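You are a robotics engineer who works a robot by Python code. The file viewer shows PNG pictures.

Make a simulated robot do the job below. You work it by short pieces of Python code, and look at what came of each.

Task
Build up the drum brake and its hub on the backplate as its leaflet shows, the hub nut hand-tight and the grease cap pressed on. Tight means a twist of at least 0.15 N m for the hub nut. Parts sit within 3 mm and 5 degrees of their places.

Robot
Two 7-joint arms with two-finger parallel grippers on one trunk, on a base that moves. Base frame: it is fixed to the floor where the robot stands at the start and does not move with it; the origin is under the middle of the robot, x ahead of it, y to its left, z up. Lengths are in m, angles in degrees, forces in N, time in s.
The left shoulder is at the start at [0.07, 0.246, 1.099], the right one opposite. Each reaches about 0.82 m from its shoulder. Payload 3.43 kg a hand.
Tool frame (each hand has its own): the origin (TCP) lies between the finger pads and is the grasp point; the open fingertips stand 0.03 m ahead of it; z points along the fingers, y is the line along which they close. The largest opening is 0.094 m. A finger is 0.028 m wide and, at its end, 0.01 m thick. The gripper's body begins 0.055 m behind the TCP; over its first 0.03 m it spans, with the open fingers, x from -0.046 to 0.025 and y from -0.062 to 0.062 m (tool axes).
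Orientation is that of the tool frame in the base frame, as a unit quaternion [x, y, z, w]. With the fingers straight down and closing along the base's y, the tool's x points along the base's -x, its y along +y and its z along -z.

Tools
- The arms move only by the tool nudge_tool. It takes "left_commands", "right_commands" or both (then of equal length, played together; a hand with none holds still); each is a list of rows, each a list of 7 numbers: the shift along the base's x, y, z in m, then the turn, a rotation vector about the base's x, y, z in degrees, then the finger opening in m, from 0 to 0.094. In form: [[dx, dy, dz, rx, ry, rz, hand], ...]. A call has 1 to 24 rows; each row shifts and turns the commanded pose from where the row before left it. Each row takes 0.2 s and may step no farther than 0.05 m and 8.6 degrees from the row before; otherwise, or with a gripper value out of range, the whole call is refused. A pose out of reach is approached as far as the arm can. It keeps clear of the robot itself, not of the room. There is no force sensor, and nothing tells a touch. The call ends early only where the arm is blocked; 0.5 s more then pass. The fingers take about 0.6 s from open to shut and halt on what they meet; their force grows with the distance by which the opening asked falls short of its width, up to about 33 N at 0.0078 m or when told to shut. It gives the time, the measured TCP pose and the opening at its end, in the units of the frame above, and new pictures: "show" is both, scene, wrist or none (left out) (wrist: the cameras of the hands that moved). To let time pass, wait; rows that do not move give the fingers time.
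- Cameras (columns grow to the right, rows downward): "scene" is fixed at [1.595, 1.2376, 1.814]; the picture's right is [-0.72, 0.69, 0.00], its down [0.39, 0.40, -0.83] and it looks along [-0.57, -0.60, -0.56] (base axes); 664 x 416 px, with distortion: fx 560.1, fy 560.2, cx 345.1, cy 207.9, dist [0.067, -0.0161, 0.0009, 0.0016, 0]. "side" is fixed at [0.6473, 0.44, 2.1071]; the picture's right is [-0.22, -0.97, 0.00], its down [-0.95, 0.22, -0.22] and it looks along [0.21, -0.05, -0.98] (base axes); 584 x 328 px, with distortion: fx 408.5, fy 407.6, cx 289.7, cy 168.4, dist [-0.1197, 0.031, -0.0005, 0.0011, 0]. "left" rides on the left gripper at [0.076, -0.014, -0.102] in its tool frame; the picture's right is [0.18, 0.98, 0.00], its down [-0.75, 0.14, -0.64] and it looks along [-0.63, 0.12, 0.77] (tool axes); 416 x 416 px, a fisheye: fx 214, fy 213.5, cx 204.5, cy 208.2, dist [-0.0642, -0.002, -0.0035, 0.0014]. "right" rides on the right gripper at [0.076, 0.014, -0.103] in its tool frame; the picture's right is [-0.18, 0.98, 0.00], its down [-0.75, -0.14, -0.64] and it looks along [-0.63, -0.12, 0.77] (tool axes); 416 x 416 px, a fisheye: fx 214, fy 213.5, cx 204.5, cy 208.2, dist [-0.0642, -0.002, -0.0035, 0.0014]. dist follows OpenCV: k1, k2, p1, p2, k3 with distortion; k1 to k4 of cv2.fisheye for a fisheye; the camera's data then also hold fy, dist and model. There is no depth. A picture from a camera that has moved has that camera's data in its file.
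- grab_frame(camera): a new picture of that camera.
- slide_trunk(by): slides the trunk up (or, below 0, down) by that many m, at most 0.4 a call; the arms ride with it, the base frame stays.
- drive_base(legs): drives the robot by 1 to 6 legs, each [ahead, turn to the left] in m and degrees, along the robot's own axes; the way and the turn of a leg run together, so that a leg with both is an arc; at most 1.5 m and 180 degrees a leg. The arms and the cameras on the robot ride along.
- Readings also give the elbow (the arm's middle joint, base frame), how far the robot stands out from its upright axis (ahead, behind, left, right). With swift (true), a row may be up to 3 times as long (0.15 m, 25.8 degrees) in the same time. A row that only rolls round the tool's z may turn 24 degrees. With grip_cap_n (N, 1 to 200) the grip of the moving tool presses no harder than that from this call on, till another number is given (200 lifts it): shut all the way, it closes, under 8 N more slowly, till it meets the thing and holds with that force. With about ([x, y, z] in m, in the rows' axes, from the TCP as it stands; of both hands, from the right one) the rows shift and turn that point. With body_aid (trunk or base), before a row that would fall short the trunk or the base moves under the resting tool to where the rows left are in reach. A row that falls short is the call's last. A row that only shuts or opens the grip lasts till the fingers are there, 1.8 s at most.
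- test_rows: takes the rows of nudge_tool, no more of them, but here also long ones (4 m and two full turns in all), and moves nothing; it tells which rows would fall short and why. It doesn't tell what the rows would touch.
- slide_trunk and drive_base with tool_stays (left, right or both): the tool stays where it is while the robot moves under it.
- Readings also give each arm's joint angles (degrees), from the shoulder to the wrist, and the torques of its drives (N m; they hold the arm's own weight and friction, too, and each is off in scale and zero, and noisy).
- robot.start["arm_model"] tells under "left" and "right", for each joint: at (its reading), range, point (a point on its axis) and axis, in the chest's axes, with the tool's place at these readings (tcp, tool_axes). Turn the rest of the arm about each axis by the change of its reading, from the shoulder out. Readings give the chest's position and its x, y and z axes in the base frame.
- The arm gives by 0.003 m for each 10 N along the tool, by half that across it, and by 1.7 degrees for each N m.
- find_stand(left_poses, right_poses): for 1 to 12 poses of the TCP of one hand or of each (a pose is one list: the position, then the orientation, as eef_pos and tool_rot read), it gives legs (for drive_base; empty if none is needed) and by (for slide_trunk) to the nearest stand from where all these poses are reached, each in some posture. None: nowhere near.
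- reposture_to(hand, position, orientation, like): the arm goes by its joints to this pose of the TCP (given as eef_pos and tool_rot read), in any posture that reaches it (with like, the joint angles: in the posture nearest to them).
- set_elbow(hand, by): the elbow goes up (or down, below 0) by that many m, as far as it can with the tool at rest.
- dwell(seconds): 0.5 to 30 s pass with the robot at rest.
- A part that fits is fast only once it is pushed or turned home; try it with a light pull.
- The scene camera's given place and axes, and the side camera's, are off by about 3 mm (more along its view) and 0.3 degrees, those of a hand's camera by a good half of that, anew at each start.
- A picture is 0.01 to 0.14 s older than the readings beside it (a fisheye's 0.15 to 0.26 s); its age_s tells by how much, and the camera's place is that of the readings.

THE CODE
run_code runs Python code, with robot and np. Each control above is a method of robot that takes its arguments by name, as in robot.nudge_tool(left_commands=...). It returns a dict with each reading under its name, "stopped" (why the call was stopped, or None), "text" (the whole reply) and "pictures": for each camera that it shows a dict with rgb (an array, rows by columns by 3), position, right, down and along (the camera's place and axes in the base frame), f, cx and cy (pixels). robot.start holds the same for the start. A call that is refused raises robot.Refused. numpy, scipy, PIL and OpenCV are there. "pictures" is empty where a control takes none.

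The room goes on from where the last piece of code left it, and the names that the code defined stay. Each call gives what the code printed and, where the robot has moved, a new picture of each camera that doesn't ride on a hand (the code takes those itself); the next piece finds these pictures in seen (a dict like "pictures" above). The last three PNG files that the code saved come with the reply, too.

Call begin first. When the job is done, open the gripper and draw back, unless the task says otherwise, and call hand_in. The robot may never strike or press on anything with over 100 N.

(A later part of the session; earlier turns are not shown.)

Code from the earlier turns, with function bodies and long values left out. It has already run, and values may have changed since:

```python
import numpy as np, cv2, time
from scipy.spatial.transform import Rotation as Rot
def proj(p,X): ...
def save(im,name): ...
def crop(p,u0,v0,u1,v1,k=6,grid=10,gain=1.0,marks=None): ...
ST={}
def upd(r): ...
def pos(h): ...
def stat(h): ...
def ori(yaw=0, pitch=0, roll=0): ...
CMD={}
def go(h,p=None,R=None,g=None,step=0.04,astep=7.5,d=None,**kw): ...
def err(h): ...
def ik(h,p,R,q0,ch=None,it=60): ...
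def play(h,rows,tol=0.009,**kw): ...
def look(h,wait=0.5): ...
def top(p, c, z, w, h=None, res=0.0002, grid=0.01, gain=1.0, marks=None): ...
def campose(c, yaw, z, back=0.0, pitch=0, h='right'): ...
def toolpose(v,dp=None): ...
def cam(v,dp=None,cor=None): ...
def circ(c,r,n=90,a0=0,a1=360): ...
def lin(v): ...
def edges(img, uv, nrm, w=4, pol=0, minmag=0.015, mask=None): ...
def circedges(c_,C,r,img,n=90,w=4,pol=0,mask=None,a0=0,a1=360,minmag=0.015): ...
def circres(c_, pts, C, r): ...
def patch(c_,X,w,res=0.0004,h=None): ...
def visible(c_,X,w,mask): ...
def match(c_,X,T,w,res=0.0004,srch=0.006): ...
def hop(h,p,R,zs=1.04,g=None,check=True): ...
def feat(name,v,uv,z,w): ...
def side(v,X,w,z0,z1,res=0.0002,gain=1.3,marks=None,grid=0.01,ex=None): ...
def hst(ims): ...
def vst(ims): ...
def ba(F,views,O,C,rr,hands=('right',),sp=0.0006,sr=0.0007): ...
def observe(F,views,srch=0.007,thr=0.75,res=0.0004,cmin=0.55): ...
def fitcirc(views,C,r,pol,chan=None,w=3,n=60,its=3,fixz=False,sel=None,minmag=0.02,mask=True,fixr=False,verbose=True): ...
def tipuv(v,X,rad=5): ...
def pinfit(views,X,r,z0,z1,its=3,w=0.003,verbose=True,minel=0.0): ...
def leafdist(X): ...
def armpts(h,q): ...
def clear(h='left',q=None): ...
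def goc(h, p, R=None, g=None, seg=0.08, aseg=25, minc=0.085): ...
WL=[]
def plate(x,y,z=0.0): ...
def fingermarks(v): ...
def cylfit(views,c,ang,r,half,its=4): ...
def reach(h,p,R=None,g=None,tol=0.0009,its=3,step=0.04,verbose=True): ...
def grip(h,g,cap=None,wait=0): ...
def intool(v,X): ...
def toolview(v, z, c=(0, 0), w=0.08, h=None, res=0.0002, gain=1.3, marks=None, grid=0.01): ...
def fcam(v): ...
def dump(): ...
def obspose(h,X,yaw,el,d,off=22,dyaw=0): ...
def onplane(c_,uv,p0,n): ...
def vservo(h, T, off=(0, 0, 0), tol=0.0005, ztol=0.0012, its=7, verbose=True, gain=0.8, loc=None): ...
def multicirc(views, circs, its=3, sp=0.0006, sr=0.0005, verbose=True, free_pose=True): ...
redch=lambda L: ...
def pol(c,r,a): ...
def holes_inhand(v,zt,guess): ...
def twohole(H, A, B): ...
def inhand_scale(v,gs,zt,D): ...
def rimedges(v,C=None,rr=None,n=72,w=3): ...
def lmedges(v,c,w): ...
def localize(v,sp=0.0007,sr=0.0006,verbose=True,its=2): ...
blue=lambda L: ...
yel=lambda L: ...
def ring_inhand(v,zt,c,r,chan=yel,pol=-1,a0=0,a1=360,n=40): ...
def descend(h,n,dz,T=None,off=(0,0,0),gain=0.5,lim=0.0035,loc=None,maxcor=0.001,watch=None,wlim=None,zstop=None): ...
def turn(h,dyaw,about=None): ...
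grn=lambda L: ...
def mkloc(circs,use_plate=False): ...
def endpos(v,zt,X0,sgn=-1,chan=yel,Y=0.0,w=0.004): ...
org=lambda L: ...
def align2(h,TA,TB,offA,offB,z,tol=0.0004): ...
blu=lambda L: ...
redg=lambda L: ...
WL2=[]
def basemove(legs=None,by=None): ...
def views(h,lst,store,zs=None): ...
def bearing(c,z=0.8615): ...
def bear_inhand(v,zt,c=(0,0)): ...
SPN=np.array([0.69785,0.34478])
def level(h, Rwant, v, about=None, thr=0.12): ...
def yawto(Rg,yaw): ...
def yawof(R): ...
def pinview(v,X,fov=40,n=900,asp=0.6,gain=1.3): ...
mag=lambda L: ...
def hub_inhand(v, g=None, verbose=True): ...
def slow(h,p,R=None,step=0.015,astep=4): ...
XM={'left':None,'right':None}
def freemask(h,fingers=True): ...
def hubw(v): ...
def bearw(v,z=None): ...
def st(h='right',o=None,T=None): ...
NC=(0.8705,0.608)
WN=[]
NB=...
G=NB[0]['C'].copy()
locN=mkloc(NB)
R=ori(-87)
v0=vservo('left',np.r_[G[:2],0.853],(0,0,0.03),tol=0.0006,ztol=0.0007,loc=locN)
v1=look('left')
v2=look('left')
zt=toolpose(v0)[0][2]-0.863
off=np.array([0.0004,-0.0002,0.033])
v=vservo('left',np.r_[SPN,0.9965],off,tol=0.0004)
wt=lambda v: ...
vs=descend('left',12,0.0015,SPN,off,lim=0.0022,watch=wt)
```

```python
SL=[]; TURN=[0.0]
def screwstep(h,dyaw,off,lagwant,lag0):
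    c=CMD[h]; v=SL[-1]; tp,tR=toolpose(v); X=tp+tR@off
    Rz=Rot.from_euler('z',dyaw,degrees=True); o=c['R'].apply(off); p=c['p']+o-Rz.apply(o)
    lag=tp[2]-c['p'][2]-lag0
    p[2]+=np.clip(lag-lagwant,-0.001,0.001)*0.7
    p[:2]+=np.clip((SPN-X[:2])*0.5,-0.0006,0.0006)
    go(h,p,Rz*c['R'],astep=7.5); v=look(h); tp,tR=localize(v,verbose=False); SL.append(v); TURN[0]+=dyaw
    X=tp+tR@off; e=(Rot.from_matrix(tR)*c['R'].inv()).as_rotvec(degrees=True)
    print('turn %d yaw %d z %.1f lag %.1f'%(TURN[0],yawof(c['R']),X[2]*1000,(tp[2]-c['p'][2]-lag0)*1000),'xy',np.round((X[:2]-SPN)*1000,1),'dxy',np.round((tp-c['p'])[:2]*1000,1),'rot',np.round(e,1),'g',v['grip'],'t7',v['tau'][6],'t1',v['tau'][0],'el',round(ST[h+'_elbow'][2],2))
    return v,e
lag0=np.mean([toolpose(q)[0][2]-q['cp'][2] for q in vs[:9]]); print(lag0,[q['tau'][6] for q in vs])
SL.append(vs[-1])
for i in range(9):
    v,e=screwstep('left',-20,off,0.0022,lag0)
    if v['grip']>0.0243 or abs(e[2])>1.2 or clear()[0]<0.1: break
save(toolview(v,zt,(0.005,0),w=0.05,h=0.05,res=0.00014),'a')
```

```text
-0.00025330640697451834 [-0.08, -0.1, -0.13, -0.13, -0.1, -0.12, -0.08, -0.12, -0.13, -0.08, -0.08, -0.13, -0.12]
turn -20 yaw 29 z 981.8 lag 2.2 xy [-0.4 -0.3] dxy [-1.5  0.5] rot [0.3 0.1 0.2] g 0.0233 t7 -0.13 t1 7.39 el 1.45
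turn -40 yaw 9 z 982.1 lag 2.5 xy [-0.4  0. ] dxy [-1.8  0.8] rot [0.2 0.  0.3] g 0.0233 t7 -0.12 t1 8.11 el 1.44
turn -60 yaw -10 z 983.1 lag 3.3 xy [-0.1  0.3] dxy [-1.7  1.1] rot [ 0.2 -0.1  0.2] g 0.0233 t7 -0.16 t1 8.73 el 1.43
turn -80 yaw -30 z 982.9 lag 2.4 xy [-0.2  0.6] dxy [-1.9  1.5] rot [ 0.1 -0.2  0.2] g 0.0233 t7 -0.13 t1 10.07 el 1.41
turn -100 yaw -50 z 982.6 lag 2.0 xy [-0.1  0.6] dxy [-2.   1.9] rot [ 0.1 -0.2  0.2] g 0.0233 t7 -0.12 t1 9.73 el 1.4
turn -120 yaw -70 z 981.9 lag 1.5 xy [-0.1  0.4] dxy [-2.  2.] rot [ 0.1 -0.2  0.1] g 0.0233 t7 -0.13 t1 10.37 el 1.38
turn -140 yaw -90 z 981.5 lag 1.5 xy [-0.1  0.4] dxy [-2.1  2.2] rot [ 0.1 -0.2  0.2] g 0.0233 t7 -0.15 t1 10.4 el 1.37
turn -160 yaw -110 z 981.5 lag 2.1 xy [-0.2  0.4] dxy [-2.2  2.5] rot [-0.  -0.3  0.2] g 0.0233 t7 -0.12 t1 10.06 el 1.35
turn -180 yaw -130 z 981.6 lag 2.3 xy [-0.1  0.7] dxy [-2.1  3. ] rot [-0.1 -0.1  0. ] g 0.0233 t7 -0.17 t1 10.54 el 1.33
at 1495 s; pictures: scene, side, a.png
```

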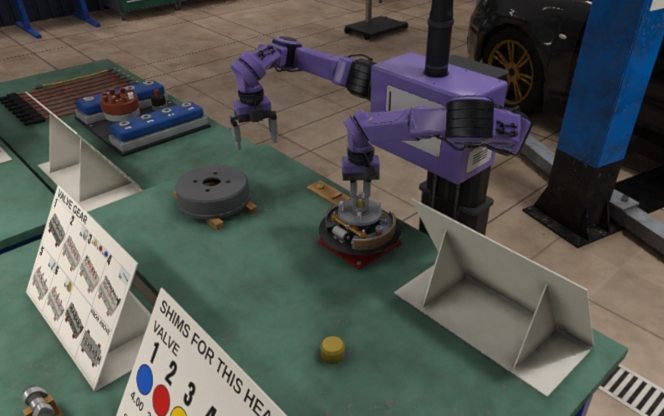

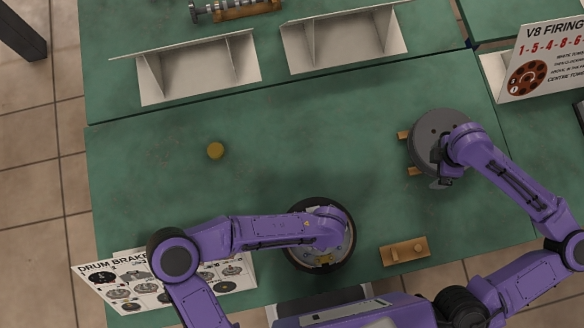

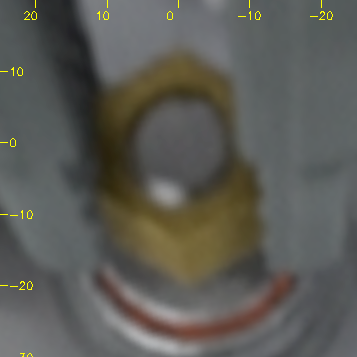

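```python
print([round((q['tcp'][2]-0.033)*1000,1) for q in SL]); print([np.round((toolpose(q)[0]-q['cp'])[:2]*1000,1) for q in vs[:5]])
print([np.round(q['dp'][:3]*1000,1) for q in SL]); print([[len(e[0]) for e in q['E']] for q in SL])
go('left',d=[-0.0016,0.0026,0]); v=look('left'); tp,tR=localize(v); SL.append(v); print(tp-CMD['left']['p'],v['tau'],v['J'])
save(crop(v,40,0,380,250,2.5,20,1.2,marks=np.vstack([e[0] for e in v['E']])),'a')
```

```text
[np.float64(982.0), np.float64(981.9), np.float64(981.8), np.float64(981.8), np.float64(981.7), np.float64(981.8), np.float64(981.7), np.float64(981.6), np.float64(981.5), np.float64(981.5)]
[array([-0.1,  0.9]), array([-1.3,  0.4]), array([-0.4,  1.7]), array([-0.6,  1.4]), array([-0.9,  1.9])]
[array([-0.2,  0. , -0.1]), array([-0.2,  0.1, -0.1]), array([-0.2,  0.5,  0.3]), array([0.2, 0.7, 1.3]), array([0.1, 0.9, 1.2]), array([-0.3,  0.7,  0.8]), array([-0.2,  0.3,  0.2]), array([-0.2,  0.4, -0.1]), array([-0.4,  0.2,  0. ]), array([-0.2,  0.5,  0.1])]
[[108, 17, 50], [89, 19, 50], [79, 26, 49], [71, 36, 38], [65, 45, 31], [71, 50, 24], [88, 50, 17], [102, 50, 16], [94, 50, 19], [91, 50, 9]]
loc left [-0.33  0.42  0.25] sd [0.13 0.12 0.19] n [90, 50, 9] res [np.float64(-0.12), np.float64(0.2), np.float64(-0.01)]
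[-0.0006  0.0004  0.0021] [9.98, 1.93, 5.58, -2.18, -0.16, 0.16, -0.11] [119.7, 17.0, 68.6, 122.7, -48.9, -77.9, -11.6]
at 1496 s; pictures: scene, side, a.png
```

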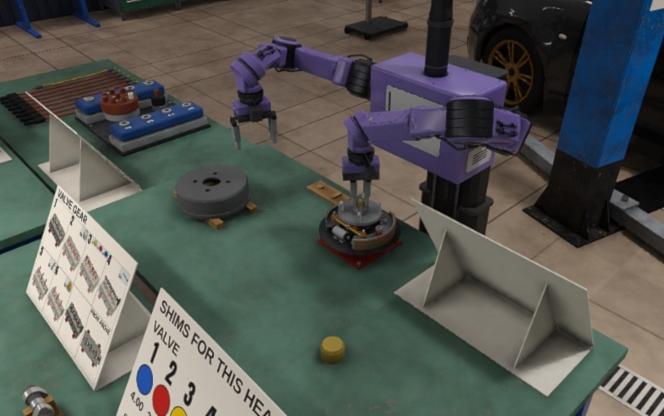

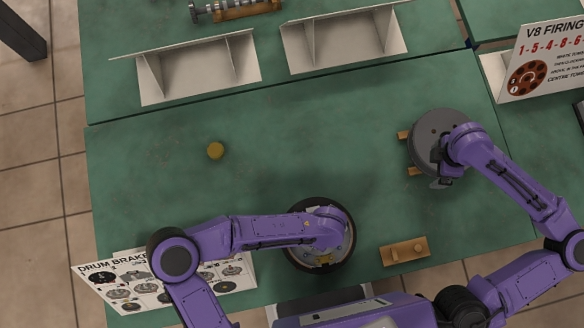

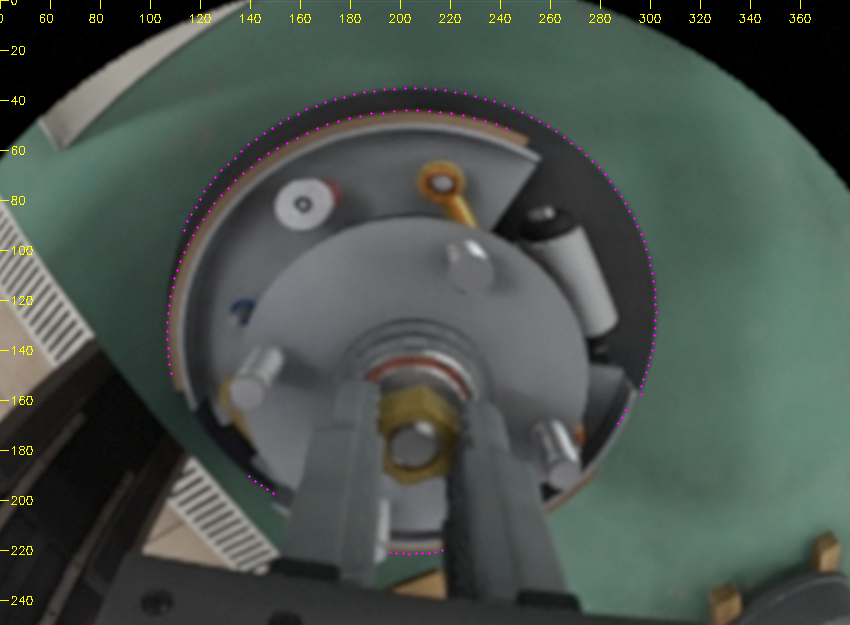

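```python
NZ=[]
def stroke(h,total,stepdeg=20,feed=1.5e-3,chunk=3,verbose=True,t7lim=0.25):
    n=int(round(total/stepdeg)); z0=pos(h)[2]; t0=None; out=[]
    i=0
    while i<n:
        k=min(chunk,n-i); rows=[[0,0,-feed*stepdeg/360,0,0,-stepdeg,0.0]]*k
        play(h,rows); i+=k; TURN[0]-=k*stepdeg
        t7=np.mean([ST[h+'_joint torques'][6]]+[upd(robot.dwell(seconds=0.5))[h+'_joint torques'][6] for j in range(1)])
        e=err(h); g=ST[h+'_grip_width']; out.append((TURN[0],round((pos(h)[2]-z0)*1000,1),round(t7,2),g,e[1][2],e[0][2]))
        if g>0.0240 or abs(t7)>t7lim or abs(e[1][2])>1.0 or clear(h)[0]<0.10: print('stop',out[-1],clear(h)); return out,True
    if verbose: print([tuple(float(a) for a in o) for o in out])
    return out,False
def nutheight(v):
    tp,tR=toolpose(v); return tp[2]
def regrip(h,back,zb):
    # zb: nut bottom estimate
    play(h,[[0,0,0,0,0,0,0.036]]*2)
    n=int(round(back/20)); play(h,[[0,0,0,0,0,20,0.036]]*n)
    v=vservo(h,np.r_[SPN+[0,0.0002],zb+0.003],(0,0,0.03),tol=0.0007,ztol=0.001,its=4)
    im=toolview(v,0.020,(0.005,0),w=0.05,h=0.05,res=0.00018)
    grip(h,0.0); print('grip',ST[h+'_grip_width'],'yaw',round(yawof(CMD[h]['R'])),'elbow',ST[h+'_elbow'])
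    return im
o,s=stroke('left',60)
go('left',d=[0,0,0.0018])
ims=[regrip('left',240,0.9812)]
o,s=stroke('left',240)
if not s:
    ims.append(regrip('left',240,0.9802)); o,s=stroke('left',240)
v=look('left'); ims.append(toolview(v,0.020,(0.005,0),w=0.05,h=0.05,res=0.00018)); save(hst(ims),'a')
```

```text
[(-240.0, -1.6, -0.15, 0.0233, 0.19, 0.52)]
servo 0 err mm [-0.32 -0.31 -0.06] tcp [0.6975 0.3446 1.0141] rot [ 0.21 -0.01  0.04]
grip 0.023 yaw 50 elbow [0.5798, 0.5356, 1.4506]
[(-300.0, -0.3, -0.12, 0.023, 0.08, -0.63), (-360.0, 0.5, -0.16, 0.023, -0.17, 0.42), (-420.0, 0.2, -0.14, 0.023, -0.07, 0.37), (-480.0, 0.0, -0.15, 0.023, 0.19, 0.42)]
servo 0 err mm [-0.21  0.48  0.5 ] tcp [0.6976 0.3454 1.0137] rot [ 0.34 -0.04  0.05]
grip 0.0229 yaw 50 elbow [0.5866, 0.5376, 1.4538]
[(-540.0, -0.6, -0.15, 0.0229, -0.15, 0.77), (-600.0, -2.1, -0.16, 0.0229, -0.17, -0.48), (-660.0, -1.3, -0.2, 0.0229, -0.17, 0.57), (-720.0, -3.4, -0.15, 0.0229, -0.38, -1.28)]
at 1522 s; pictures: scene, side, a.png
```

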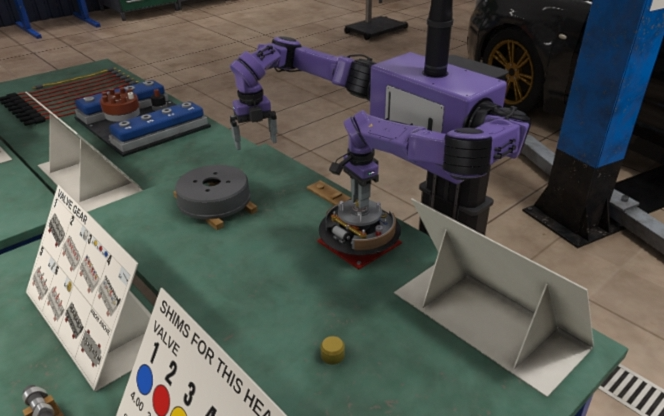

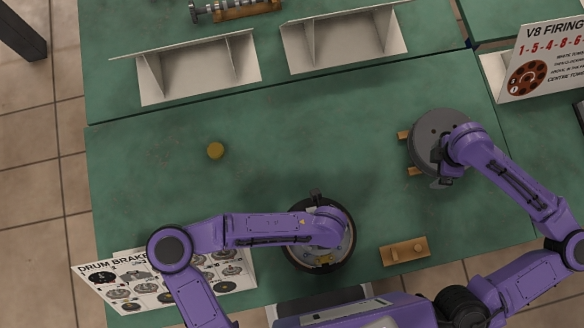

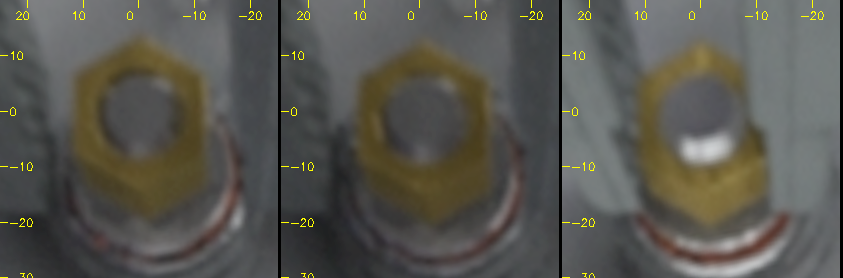

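```python
import inspect
print(TURN, stat('left'))
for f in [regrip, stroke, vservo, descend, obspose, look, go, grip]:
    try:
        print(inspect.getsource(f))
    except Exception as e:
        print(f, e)
```

```text
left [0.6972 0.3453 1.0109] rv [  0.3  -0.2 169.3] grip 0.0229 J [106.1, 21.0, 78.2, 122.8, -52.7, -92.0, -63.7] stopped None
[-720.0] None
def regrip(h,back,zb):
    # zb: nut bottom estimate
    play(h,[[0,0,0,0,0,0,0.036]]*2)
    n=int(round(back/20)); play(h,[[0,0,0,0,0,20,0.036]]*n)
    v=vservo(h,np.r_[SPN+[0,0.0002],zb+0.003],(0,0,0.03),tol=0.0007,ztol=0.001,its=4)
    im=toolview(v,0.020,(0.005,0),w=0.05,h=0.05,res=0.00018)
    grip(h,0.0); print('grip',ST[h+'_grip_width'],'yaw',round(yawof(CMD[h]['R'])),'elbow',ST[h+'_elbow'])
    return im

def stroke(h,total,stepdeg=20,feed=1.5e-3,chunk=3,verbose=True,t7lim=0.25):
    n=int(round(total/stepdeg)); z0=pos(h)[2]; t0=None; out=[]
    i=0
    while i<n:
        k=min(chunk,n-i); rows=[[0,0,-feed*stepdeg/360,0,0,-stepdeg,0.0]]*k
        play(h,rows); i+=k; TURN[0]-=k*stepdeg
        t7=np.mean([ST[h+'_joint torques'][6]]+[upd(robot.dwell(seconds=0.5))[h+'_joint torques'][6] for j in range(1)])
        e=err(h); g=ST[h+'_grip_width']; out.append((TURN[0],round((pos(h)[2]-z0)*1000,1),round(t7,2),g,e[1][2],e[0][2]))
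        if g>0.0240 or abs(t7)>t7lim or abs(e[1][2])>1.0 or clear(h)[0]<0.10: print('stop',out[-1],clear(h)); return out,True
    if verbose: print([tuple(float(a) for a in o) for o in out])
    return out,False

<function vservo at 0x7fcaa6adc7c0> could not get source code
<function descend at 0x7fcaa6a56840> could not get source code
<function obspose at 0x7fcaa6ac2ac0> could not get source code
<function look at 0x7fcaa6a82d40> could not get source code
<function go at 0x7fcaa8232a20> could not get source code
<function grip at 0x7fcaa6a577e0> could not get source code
at 1522 s; pictures: none, as the robot has not moved
```

```python
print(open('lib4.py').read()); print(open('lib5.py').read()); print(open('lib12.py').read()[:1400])
p,R=obspose('right',np.r_[SPN,0.975],93,8,0.26,off=15)
print(p,R.as_rotvec(degrees=True))
```

```text
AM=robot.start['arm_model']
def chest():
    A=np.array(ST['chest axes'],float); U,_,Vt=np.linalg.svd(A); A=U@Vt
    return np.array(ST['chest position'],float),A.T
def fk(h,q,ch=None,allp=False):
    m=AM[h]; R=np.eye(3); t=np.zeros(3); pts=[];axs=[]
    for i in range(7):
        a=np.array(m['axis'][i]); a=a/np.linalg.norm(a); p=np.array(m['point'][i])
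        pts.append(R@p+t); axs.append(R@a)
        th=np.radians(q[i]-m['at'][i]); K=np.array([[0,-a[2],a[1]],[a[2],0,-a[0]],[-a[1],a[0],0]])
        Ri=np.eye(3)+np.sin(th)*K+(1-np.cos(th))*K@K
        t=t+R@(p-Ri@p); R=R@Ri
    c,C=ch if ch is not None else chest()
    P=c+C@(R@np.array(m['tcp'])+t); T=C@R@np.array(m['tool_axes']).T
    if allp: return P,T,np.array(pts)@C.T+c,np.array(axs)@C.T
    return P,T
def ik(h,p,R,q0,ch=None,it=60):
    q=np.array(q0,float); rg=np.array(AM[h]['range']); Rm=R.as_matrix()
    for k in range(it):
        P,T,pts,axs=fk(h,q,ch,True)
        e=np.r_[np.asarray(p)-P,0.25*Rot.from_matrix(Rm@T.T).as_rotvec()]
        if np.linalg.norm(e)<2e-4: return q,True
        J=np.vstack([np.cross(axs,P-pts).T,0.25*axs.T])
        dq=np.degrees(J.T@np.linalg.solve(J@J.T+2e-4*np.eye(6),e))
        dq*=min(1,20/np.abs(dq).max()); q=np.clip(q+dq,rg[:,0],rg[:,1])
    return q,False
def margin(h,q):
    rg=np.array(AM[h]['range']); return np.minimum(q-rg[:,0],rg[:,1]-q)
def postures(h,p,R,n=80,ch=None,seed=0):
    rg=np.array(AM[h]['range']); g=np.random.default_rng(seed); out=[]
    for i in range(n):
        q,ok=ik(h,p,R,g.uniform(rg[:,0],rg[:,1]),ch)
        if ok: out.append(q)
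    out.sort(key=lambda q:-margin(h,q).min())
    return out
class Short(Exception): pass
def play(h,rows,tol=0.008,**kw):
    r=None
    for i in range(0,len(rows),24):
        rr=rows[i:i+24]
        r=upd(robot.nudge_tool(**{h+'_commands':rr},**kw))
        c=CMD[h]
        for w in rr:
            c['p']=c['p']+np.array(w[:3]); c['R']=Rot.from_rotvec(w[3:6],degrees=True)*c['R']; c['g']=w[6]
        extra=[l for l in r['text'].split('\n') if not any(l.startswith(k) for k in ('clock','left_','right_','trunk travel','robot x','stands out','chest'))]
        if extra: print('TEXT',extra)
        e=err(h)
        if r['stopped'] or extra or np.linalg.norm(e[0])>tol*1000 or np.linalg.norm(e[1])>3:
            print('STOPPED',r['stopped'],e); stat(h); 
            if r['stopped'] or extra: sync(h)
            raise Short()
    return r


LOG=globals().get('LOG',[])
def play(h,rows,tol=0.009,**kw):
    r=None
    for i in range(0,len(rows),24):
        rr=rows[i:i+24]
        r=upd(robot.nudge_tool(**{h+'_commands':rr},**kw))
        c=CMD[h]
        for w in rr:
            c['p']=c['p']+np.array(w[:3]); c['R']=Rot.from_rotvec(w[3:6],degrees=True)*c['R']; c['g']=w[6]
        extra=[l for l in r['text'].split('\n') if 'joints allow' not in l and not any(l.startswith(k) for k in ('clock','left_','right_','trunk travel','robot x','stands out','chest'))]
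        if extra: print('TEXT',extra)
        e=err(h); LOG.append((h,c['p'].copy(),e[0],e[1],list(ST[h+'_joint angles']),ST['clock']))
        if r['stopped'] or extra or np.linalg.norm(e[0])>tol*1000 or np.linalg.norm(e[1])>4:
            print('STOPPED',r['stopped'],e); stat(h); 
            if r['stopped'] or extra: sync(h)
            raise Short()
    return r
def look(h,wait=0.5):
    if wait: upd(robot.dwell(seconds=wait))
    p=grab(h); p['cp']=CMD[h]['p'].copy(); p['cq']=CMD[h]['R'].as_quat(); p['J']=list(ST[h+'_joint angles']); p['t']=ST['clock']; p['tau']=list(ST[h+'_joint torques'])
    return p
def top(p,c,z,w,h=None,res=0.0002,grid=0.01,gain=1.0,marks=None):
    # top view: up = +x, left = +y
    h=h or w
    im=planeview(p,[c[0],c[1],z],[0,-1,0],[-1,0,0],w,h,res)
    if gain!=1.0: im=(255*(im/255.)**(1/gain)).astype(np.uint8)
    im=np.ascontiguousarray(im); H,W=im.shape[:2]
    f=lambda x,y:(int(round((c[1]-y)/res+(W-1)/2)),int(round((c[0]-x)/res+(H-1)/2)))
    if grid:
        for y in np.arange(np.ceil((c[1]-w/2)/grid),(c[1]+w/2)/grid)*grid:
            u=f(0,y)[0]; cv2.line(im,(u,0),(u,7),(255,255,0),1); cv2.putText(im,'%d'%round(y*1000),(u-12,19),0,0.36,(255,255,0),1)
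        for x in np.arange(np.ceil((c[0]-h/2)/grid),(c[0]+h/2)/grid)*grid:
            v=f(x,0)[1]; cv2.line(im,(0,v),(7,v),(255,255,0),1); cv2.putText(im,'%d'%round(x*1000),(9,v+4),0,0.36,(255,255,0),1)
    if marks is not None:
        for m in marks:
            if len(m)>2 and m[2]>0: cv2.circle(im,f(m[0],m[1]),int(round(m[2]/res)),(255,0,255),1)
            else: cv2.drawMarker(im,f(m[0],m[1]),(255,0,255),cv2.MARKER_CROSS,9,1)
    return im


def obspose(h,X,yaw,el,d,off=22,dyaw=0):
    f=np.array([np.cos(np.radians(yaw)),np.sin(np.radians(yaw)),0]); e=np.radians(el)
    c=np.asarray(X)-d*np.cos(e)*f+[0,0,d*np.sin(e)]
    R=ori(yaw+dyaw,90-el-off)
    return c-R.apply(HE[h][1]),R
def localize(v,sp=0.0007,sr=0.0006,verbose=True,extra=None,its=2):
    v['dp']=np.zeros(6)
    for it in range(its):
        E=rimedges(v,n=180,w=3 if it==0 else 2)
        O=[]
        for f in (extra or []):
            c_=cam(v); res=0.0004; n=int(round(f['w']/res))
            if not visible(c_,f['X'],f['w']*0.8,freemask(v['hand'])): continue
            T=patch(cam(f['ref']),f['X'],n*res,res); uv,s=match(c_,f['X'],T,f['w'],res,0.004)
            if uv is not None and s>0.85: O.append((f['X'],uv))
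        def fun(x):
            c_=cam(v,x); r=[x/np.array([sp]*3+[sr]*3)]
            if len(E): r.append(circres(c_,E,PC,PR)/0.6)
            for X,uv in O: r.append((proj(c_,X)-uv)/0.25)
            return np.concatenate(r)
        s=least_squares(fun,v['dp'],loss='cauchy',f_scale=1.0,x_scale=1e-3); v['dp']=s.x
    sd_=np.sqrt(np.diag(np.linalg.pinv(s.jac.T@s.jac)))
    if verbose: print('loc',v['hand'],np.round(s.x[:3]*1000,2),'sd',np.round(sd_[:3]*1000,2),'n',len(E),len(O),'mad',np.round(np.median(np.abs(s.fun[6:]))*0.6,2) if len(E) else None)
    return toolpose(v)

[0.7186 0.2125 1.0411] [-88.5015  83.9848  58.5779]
at 1522 s; pictures: none, as the robot has not moved
```

```python
stat('right')
go('right',[0.72,0.10,1.08],ori(90,30))
p,R=obspose('right',np.r_[SPN,0.962],93,8,0.27,off=15)
go('right',p,R)
vo=look('right')
save(hst([vo['rgb'],side(vo,SPN,0.10,0.94,1.04,0.0002)]),'a.png')
stat('left')
```

```text
right [0.7921 0.0136 1.0999] rv [ 0.1  0.1 69.9] grip 0.0932 J [112.6, 79.7, 81.5, 119.6, -35.9, -124.7, 13.8] stopped None
left [0.6972 0.3453 1.0109] rv [  0.3  -0.  169.7] grip 0.0229 J [106.2, 21.0, 78.1, 122.8, -52.7, -91.9, -63.5] stopped None
at 1527 s; pictures: scene, side, a.png
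```

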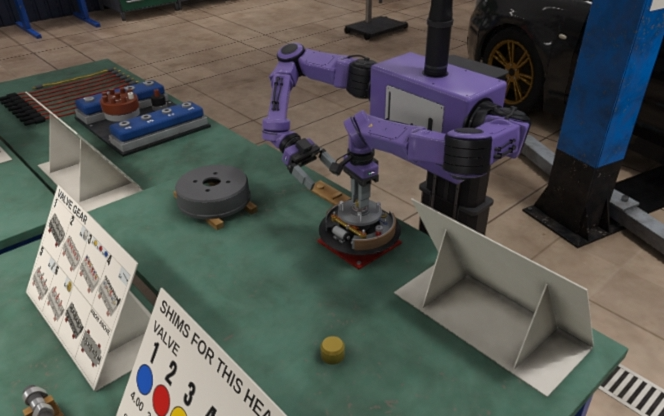

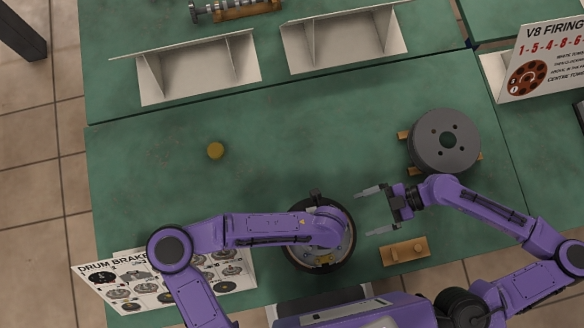

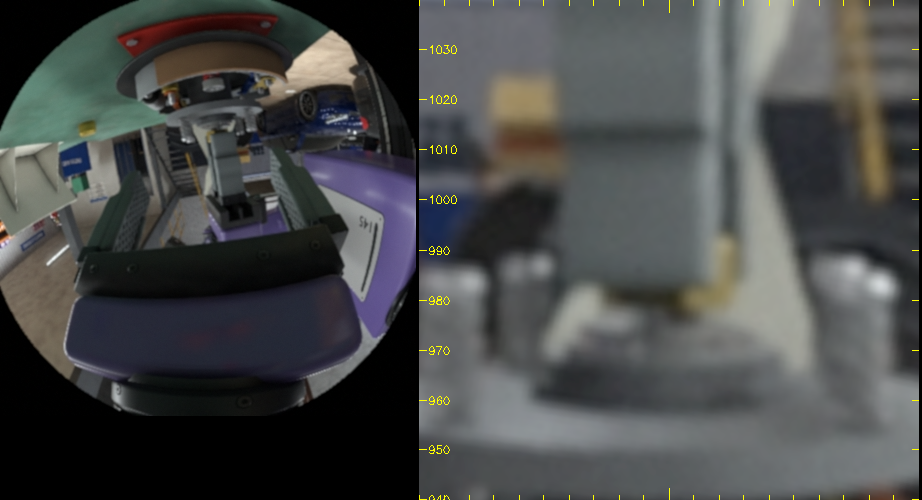

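```python
ims=[]
def nutside():
    vo=look('right'); return side(vo,SPN,0.06,0.955,1.005,0.00015,gain=1.3)
im=regrip('left',240,0.979); ims.append(im)
o,s=stroke('left',240)
if not s:
    im=regrip('left',240,0.978); ims.append(im)
    o,s=stroke('left',240)
ims.append(nutside())
save(hst(ims),'a.png'); stat('left'); print(TURN)
```

```text
servo 0 err mm [ 0.33  0.57 -0.4 ] tcp [0.6981 0.3456 1.0116] rot [0.11 0.05 0.18]
grip 0.023 yaw 50 elbow [0.5888, 0.5396, 1.4534]
[(-780.0, 0.4, -0.16, 0.023, -0.15, -0.03), (-840.0, -1.2, -0.15, 0.023, -0.08, -1.38), (-900.0, -0.7, -0.15, 0.023, 0.09, -0.63), (-960.0, -1.5, -0.12, 0.023, 0.08, -1.18)]
servo 3 err mm [ 0.44 -0.13 -0.7 ] tcp [0.6982 0.3448 1.0103] rot [ 0.31 -0.02  0.24]
grip 0.0232 yaw 50 elbow [0.5927, 0.5406, 1.4492]
[(-1020.0, -0.2, -0.12, 0.0232, -0.15, -0.96), (-1080.0, -0.6, -0.12, 0.0232, -0.49, -1.11), (-1140.0, -0.8, -0.2, 0.0232, -0.27, -1.06), (-1200.0, -1.2, -0.16, 0.0232, -0.27, -1.21)]
left [0.6975 0.3442 1.0089] rv [  0.2  -0.  169.4] grip 0.0232 J [105.0, 21.1, 78.3, 122.7, -53.5, -92.4, -63.3] stopped None
[-1200.0]
at 1554 s; pictures: scene, side, a.png
```

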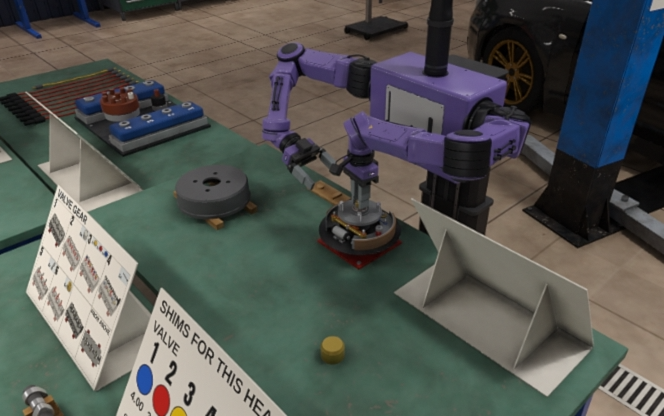

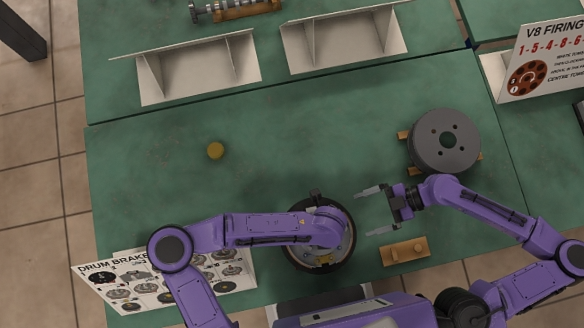

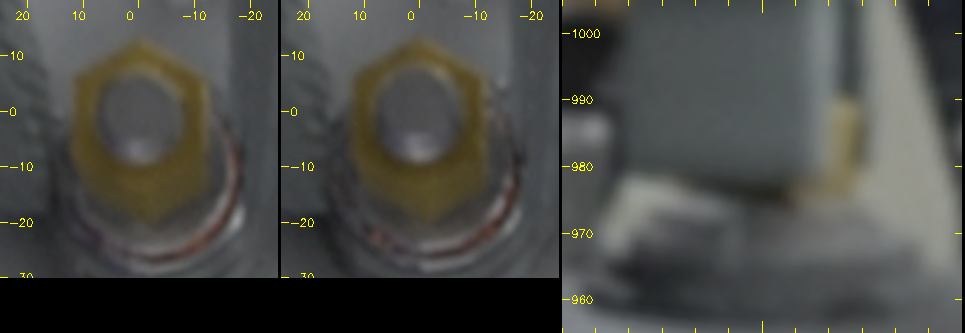

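```python
ims=[]
im=regrip('left',240,0.9765); ims.append(im)
o,s=stroke('left',240,chunk=2)
if not s:
    im=regrip('left',240,0.9758); ims.append(im)
    o,s=stroke('left',240,chunk=1)
print(o)
ims.append(nutside())
save(hst(ims),'a.png'); stat('left'); print(TURN)
```

```text
servo 3 err mm [-0.06 -0.55 -0.12] tcp [0.6978 0.3444 1.0094] rot [ 0.16  0.08 -0.05]
grip 0.023 yaw 50 elbow [0.5939, 0.543, 1.448]
stop (-1440.0, np.float64(-1.4), np.float64(-0.43), 0.023, np.float64(0.3), np.float64(-1.42)) (0.134, 0.22)
[(-1240.0, np.float64(-0.1), np.float64(-0.13), 0.023, np.float64(-0.19), np.float64(-0.95)), (-1280.0, np.float64(-0.3), np.float64(-0.15), 0.023, np.float64(-0.45), np.float64(-0.98)), (-1320.0, np.float64(-0.9), np.float64(-0.12), 0.023, np.float64(-0.33), np.float64(-1.42)), (-1360.0, np.float64(-1.0), np.float64(-0.1), 0.023, np.float64(-0.33), np.float64(-1.35)), (-1400.0, np.float64(-1.2), np.float64(-0.13), 0.023, np.float64(-0.28), np.float64(-1.38)), (-1440.0, np.float64(-1.4), np.float64(-0.43), 0.023, np.float64(0.3), np.float64(-1.42))]
left [0.698  0.3447 1.0078] rv [ -0.  -0. 170.] grip 0.023 J [105.1, 21.0, 78.5, 122.6, -53.4, -92.6, -62.9] stopped None
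[-1440.0]
at 1571 s; pictures: scene, side, a.png
```

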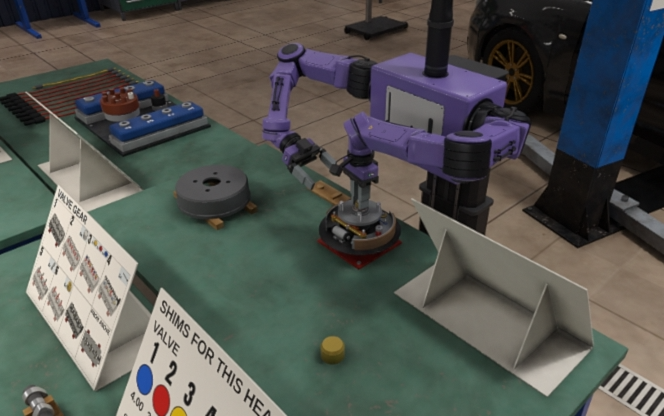

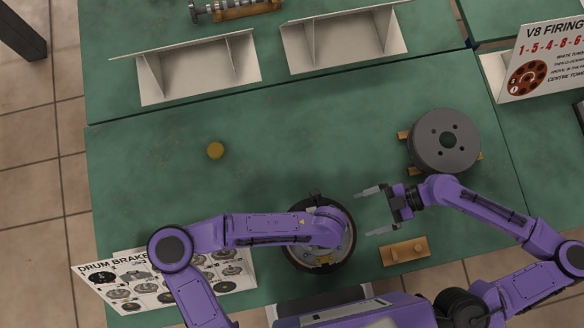

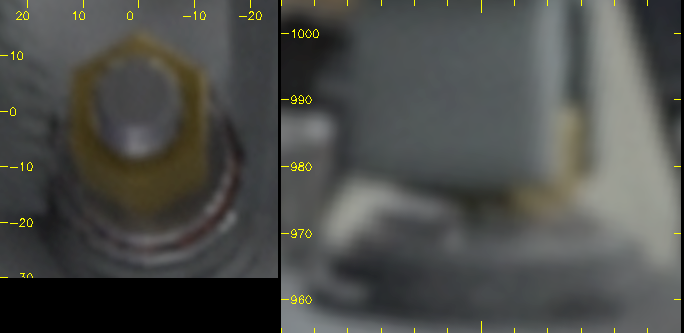

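```python
def t7m(h,n=4):
    return np.mean([upd(robot.dwell(seconds=0.5))[h+'_joint torques'][6] for j in range(n)])
print('now',round(t7m('left'),3),err('left'),ST['left_joint angles'])
for i in range(3):
    play('left',[[0,0,0,0,0,-1.5,0.0]]); TURN[0]-=1.5
    t=t7m('left',3); print(TURN[0],round(t,3),err('left'),ST['left_grip_width'],ST['left_joint angles'][6])
    if abs(t)>0.62: break
```

```text
now -0.405 (array([-1.25,  0.79, -1.42]), array([-0.16,  0.17,  0.19])) [105.1, 21.0, 78.5, 122.5, -53.4, -92.6, -62.9]
-1441.5 -0.663 (array([-1.05,  0.79, -1.42]), array([-0.04,  0.16,  0.65])) 0.0231 -63.8
at 1576 s; pictures: scene, side
```

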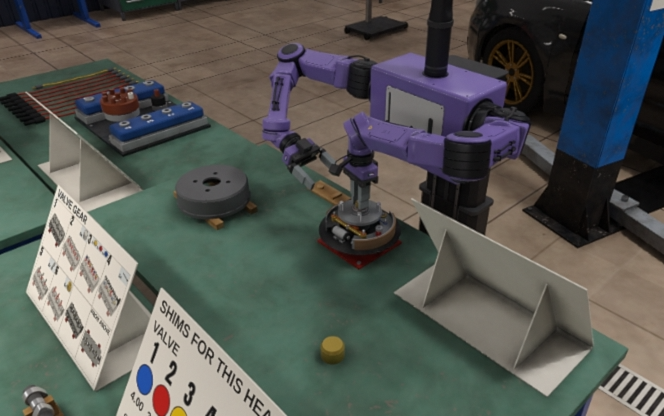

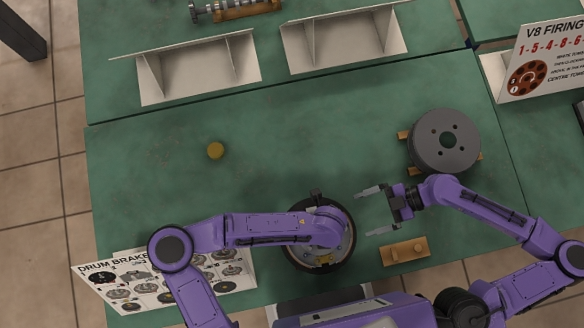

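```python
play('left',[[0,0,0,0,0,0,0.036]]*3)
print(t7m('left',2))
go('left',d=[0,0,0.03],step=0.015)
play('left',[[0,0,0,0,0,20,0.036]]*9)
go('left',d=[0,0,0.04])
XM['left']=None
v=look('left'); vo=look('right')
save(hst([side(vo,SPN,0.12,0.945,1.005,0.00018,gain=1.3),top(cam(v),SPN,0.985,0.13,0.13,0.0003,gain=1.3)]),'a.png'); stat('left')
```

```text
-0.085
left [0.703  0.3459 1.0791] rv [  0.    0.1 -11.8] grip 0.0363 J [150.7, 8.5, 55.7, 120.6, -18.8, -63.6, 79.5] stopped None
at 1583 s; pictures: scene, side, a.png
```

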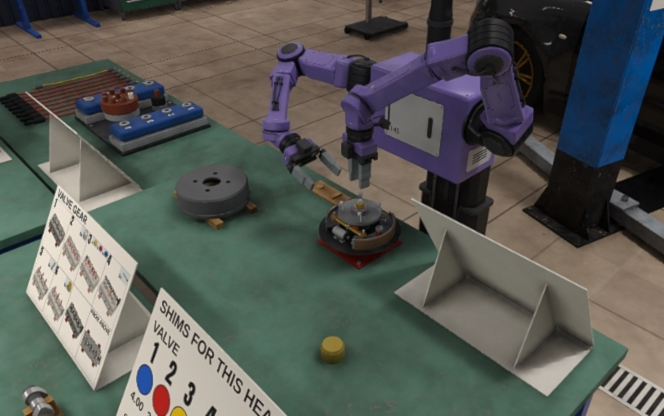

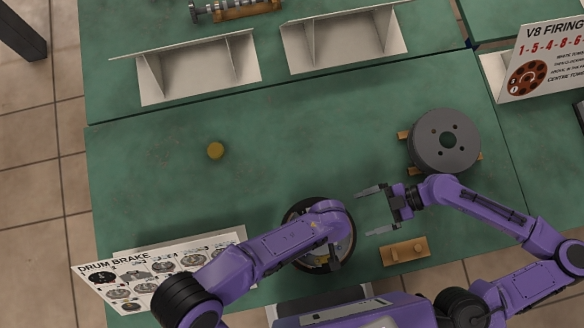

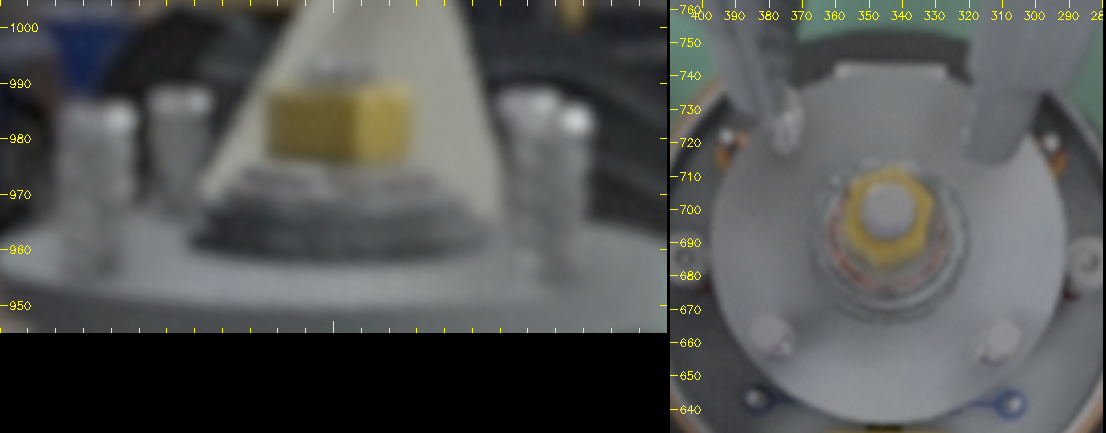

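```python
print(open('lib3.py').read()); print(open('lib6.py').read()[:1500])
goc('left',[0.70,0.42,1.14],ori(-10))
go('right',[0.72,0.10,1.08],ori(90,30))
stat('right')
for yaw in [-60,-20,20,70,130,200]:
    p,R=campose((0.884,-0.11),yaw,1.06,0.02,0,'right'); print(yaw,p,ik('right',p,R,ST['right_joint angles']))
```

```text
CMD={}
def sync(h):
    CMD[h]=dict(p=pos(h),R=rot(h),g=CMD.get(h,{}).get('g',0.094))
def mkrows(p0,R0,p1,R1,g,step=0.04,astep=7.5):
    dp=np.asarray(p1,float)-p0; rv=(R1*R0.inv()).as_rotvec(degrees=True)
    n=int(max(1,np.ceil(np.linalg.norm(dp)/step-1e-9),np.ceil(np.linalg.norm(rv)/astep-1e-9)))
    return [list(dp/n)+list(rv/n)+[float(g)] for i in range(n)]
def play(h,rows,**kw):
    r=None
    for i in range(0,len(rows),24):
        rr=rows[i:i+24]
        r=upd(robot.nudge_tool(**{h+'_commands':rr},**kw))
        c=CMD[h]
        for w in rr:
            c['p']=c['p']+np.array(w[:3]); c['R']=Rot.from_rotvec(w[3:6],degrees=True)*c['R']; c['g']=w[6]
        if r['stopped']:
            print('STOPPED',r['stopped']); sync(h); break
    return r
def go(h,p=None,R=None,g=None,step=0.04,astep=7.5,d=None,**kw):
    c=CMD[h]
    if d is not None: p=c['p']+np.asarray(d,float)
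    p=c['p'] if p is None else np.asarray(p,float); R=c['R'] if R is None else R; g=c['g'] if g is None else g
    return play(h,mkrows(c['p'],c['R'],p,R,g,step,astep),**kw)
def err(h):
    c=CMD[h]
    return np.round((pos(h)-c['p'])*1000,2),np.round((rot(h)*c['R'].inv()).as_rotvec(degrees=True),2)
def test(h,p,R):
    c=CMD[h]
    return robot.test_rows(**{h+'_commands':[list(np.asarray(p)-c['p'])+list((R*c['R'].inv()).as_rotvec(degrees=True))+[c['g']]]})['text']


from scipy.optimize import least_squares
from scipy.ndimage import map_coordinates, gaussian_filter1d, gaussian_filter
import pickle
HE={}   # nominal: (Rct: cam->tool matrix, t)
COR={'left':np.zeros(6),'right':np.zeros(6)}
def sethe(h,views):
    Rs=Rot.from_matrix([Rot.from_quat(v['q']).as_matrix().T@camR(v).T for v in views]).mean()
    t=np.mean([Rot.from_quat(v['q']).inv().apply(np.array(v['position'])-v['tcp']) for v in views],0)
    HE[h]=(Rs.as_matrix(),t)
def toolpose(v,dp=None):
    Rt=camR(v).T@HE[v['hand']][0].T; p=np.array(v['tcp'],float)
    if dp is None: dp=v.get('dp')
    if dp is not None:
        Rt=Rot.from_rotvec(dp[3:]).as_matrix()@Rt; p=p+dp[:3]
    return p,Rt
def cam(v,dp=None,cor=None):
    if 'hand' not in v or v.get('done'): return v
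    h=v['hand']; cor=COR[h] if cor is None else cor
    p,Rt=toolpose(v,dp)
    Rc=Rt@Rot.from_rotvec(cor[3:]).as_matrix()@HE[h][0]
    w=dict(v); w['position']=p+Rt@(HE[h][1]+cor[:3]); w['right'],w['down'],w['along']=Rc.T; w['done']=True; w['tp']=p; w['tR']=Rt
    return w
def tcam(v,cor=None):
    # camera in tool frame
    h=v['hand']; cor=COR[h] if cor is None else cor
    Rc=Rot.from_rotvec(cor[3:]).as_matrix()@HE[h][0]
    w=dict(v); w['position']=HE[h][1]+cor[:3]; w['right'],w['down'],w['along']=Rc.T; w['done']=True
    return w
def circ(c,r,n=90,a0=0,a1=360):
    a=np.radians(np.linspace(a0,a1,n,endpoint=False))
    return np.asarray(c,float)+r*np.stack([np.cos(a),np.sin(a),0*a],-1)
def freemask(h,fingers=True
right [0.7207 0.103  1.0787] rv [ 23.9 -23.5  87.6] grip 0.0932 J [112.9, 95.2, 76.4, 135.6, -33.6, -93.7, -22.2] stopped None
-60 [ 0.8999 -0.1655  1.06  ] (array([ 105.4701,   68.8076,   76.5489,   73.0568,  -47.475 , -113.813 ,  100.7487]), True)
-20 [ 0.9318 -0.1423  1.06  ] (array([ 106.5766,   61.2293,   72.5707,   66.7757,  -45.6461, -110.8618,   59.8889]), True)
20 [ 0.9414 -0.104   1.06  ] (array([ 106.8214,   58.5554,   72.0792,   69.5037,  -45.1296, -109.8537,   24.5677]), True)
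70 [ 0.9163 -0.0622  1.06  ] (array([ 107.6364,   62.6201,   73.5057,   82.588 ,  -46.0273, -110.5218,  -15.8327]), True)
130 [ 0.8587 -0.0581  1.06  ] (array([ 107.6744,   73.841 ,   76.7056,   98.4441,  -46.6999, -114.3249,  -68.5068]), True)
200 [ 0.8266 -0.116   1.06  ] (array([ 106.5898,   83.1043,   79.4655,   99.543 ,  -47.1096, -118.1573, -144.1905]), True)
at 1586 s; pictures: scene, side
```

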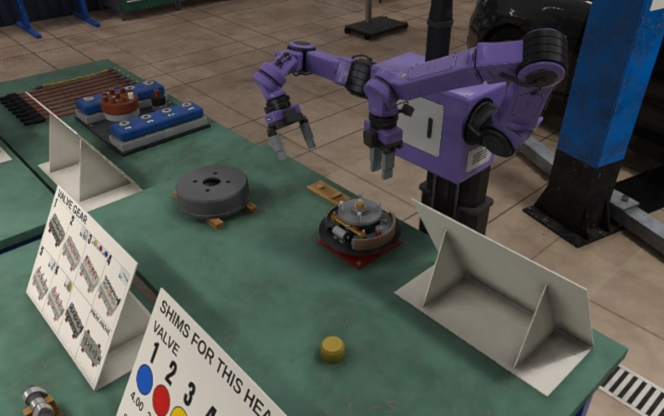

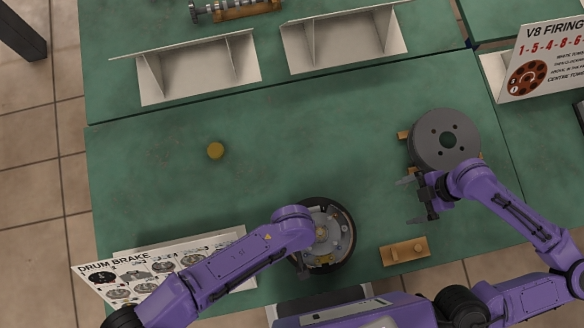

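```python
DV=[]
DC=np.array([0.884,-0.11])
for yaw,z,back in [(70,1.06,0.02),(130,1.04,0.05),(190,1.04,0.03),(100,1.02,0.10),(20,1.04,0.10),(-50,1.04,0.10)]:
    p,R=campose(DC,yaw,z,back,0,'right'); go('right',p,R); DV.append(look('right'))
save(vst([hst([v['rgb'] for v in DV[:3]]),hst([v['rgb'] for v in DV[3:]])]),'a.png')
save(vst([hst([top(cam(v),DC,0.935,0.28,0.28,0.0007,grid=0.04,gain=1.3) for v in DV[:3]]),hst([top(cam(v),DC,0.935,0.28,0.28,0.0007,grid=0.04,gain=1.3) for v in DV[3:]])]),'b.png')
```

```text
at 1604 s; pictures: scene, side, a.png, b.png
```

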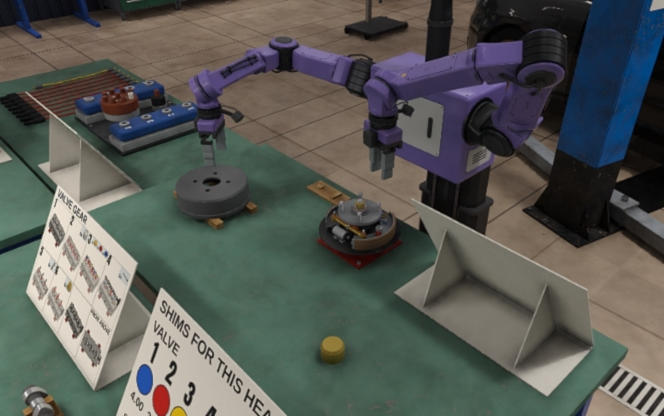

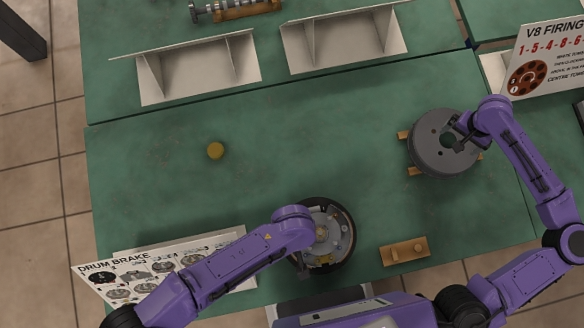

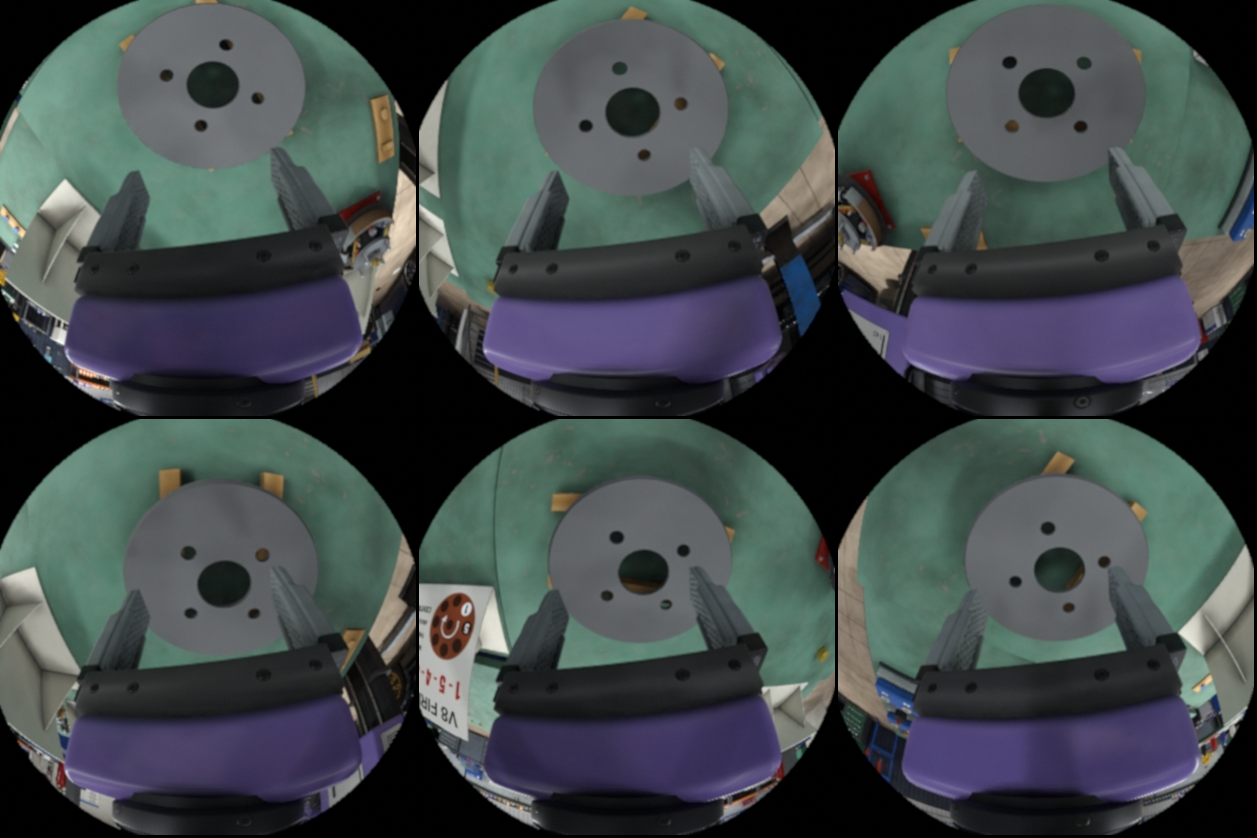

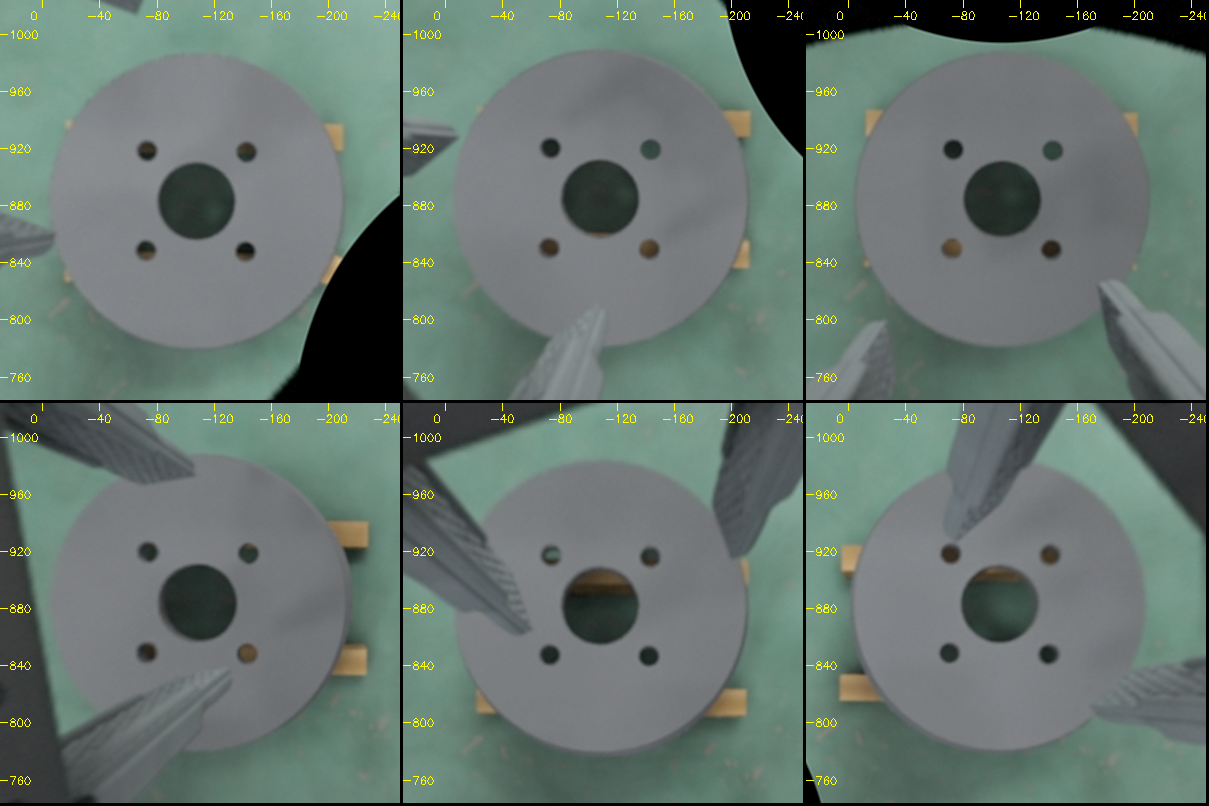

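```python
c0=np.array([0.8838,-0.108])
gr=lambda L:L[...,0]
DCI=[dict(name='rim',C=np.r_[c0,0.931],r=0.105,pol=-1,chan=lambda L:L[...,0]-L[...,1],sel='far',n=90,w=4),
     dict(name='hole',C=np.r_[c0,0.931],r=0.0275,pol=1,chan=gr,n=40,w=3)]
for k in range(4):
    a=np.radians(44.3+90*k); DCI.append(dict(name='s%d'%k,C=np.r_[c0+0.05*np.array([np.cos(a),np.sin(a)]),0.931],r=0.0072,pol=1,chan=lambda L:L[...,2],n=16,w=2.5))
multicirc(DV,DCI,its=4)
cc=np.mean([c['C'] for c in DCI[2:]],0); print(cc,[ (round(np.degrees(np.arctan2(*(c['C']-cc)[1::-1])),2),round(np.linalg.norm((c['C']-cc)[:2])*1000,2)) for c in DCI[2:]])
```

```text
rim [ 883.71 -107.31  926.86] r 107.87 [78, 74, 79, 48, 61, 60]
hole [ 884.08 -107.34  930.75] r 27.4 [40, 40, 40, 40, 40, 40]
s0 [919.73 -72.3  931.15] r 6.83 [16, 16, 16, 16, 16, 12]
s1 [848.83 -71.4  931.18] r 6.85 [16, 16, 16, 16, 16, 16]
s2 [ 848.   -142.31  931.14] r 6.85 [16, 16, 16, 16, 16, 16]
s3 [ 918.81 -143.22  931.23] r 6.98 [16, 16, 16, 16, 16, 16]
mad 0.15705683039377907
[ 0.8838 -0.1073  0.9312] [(np.float64(44.29), np.float64(50.14)), (np.float64(134.28), np.float64(50.15)), (np.float64(-135.68), np.float64(50.1)), (np.float64(-45.76), np.float64(50.12))]
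at 1604 s; pictures: none, as the robot has not moved
```

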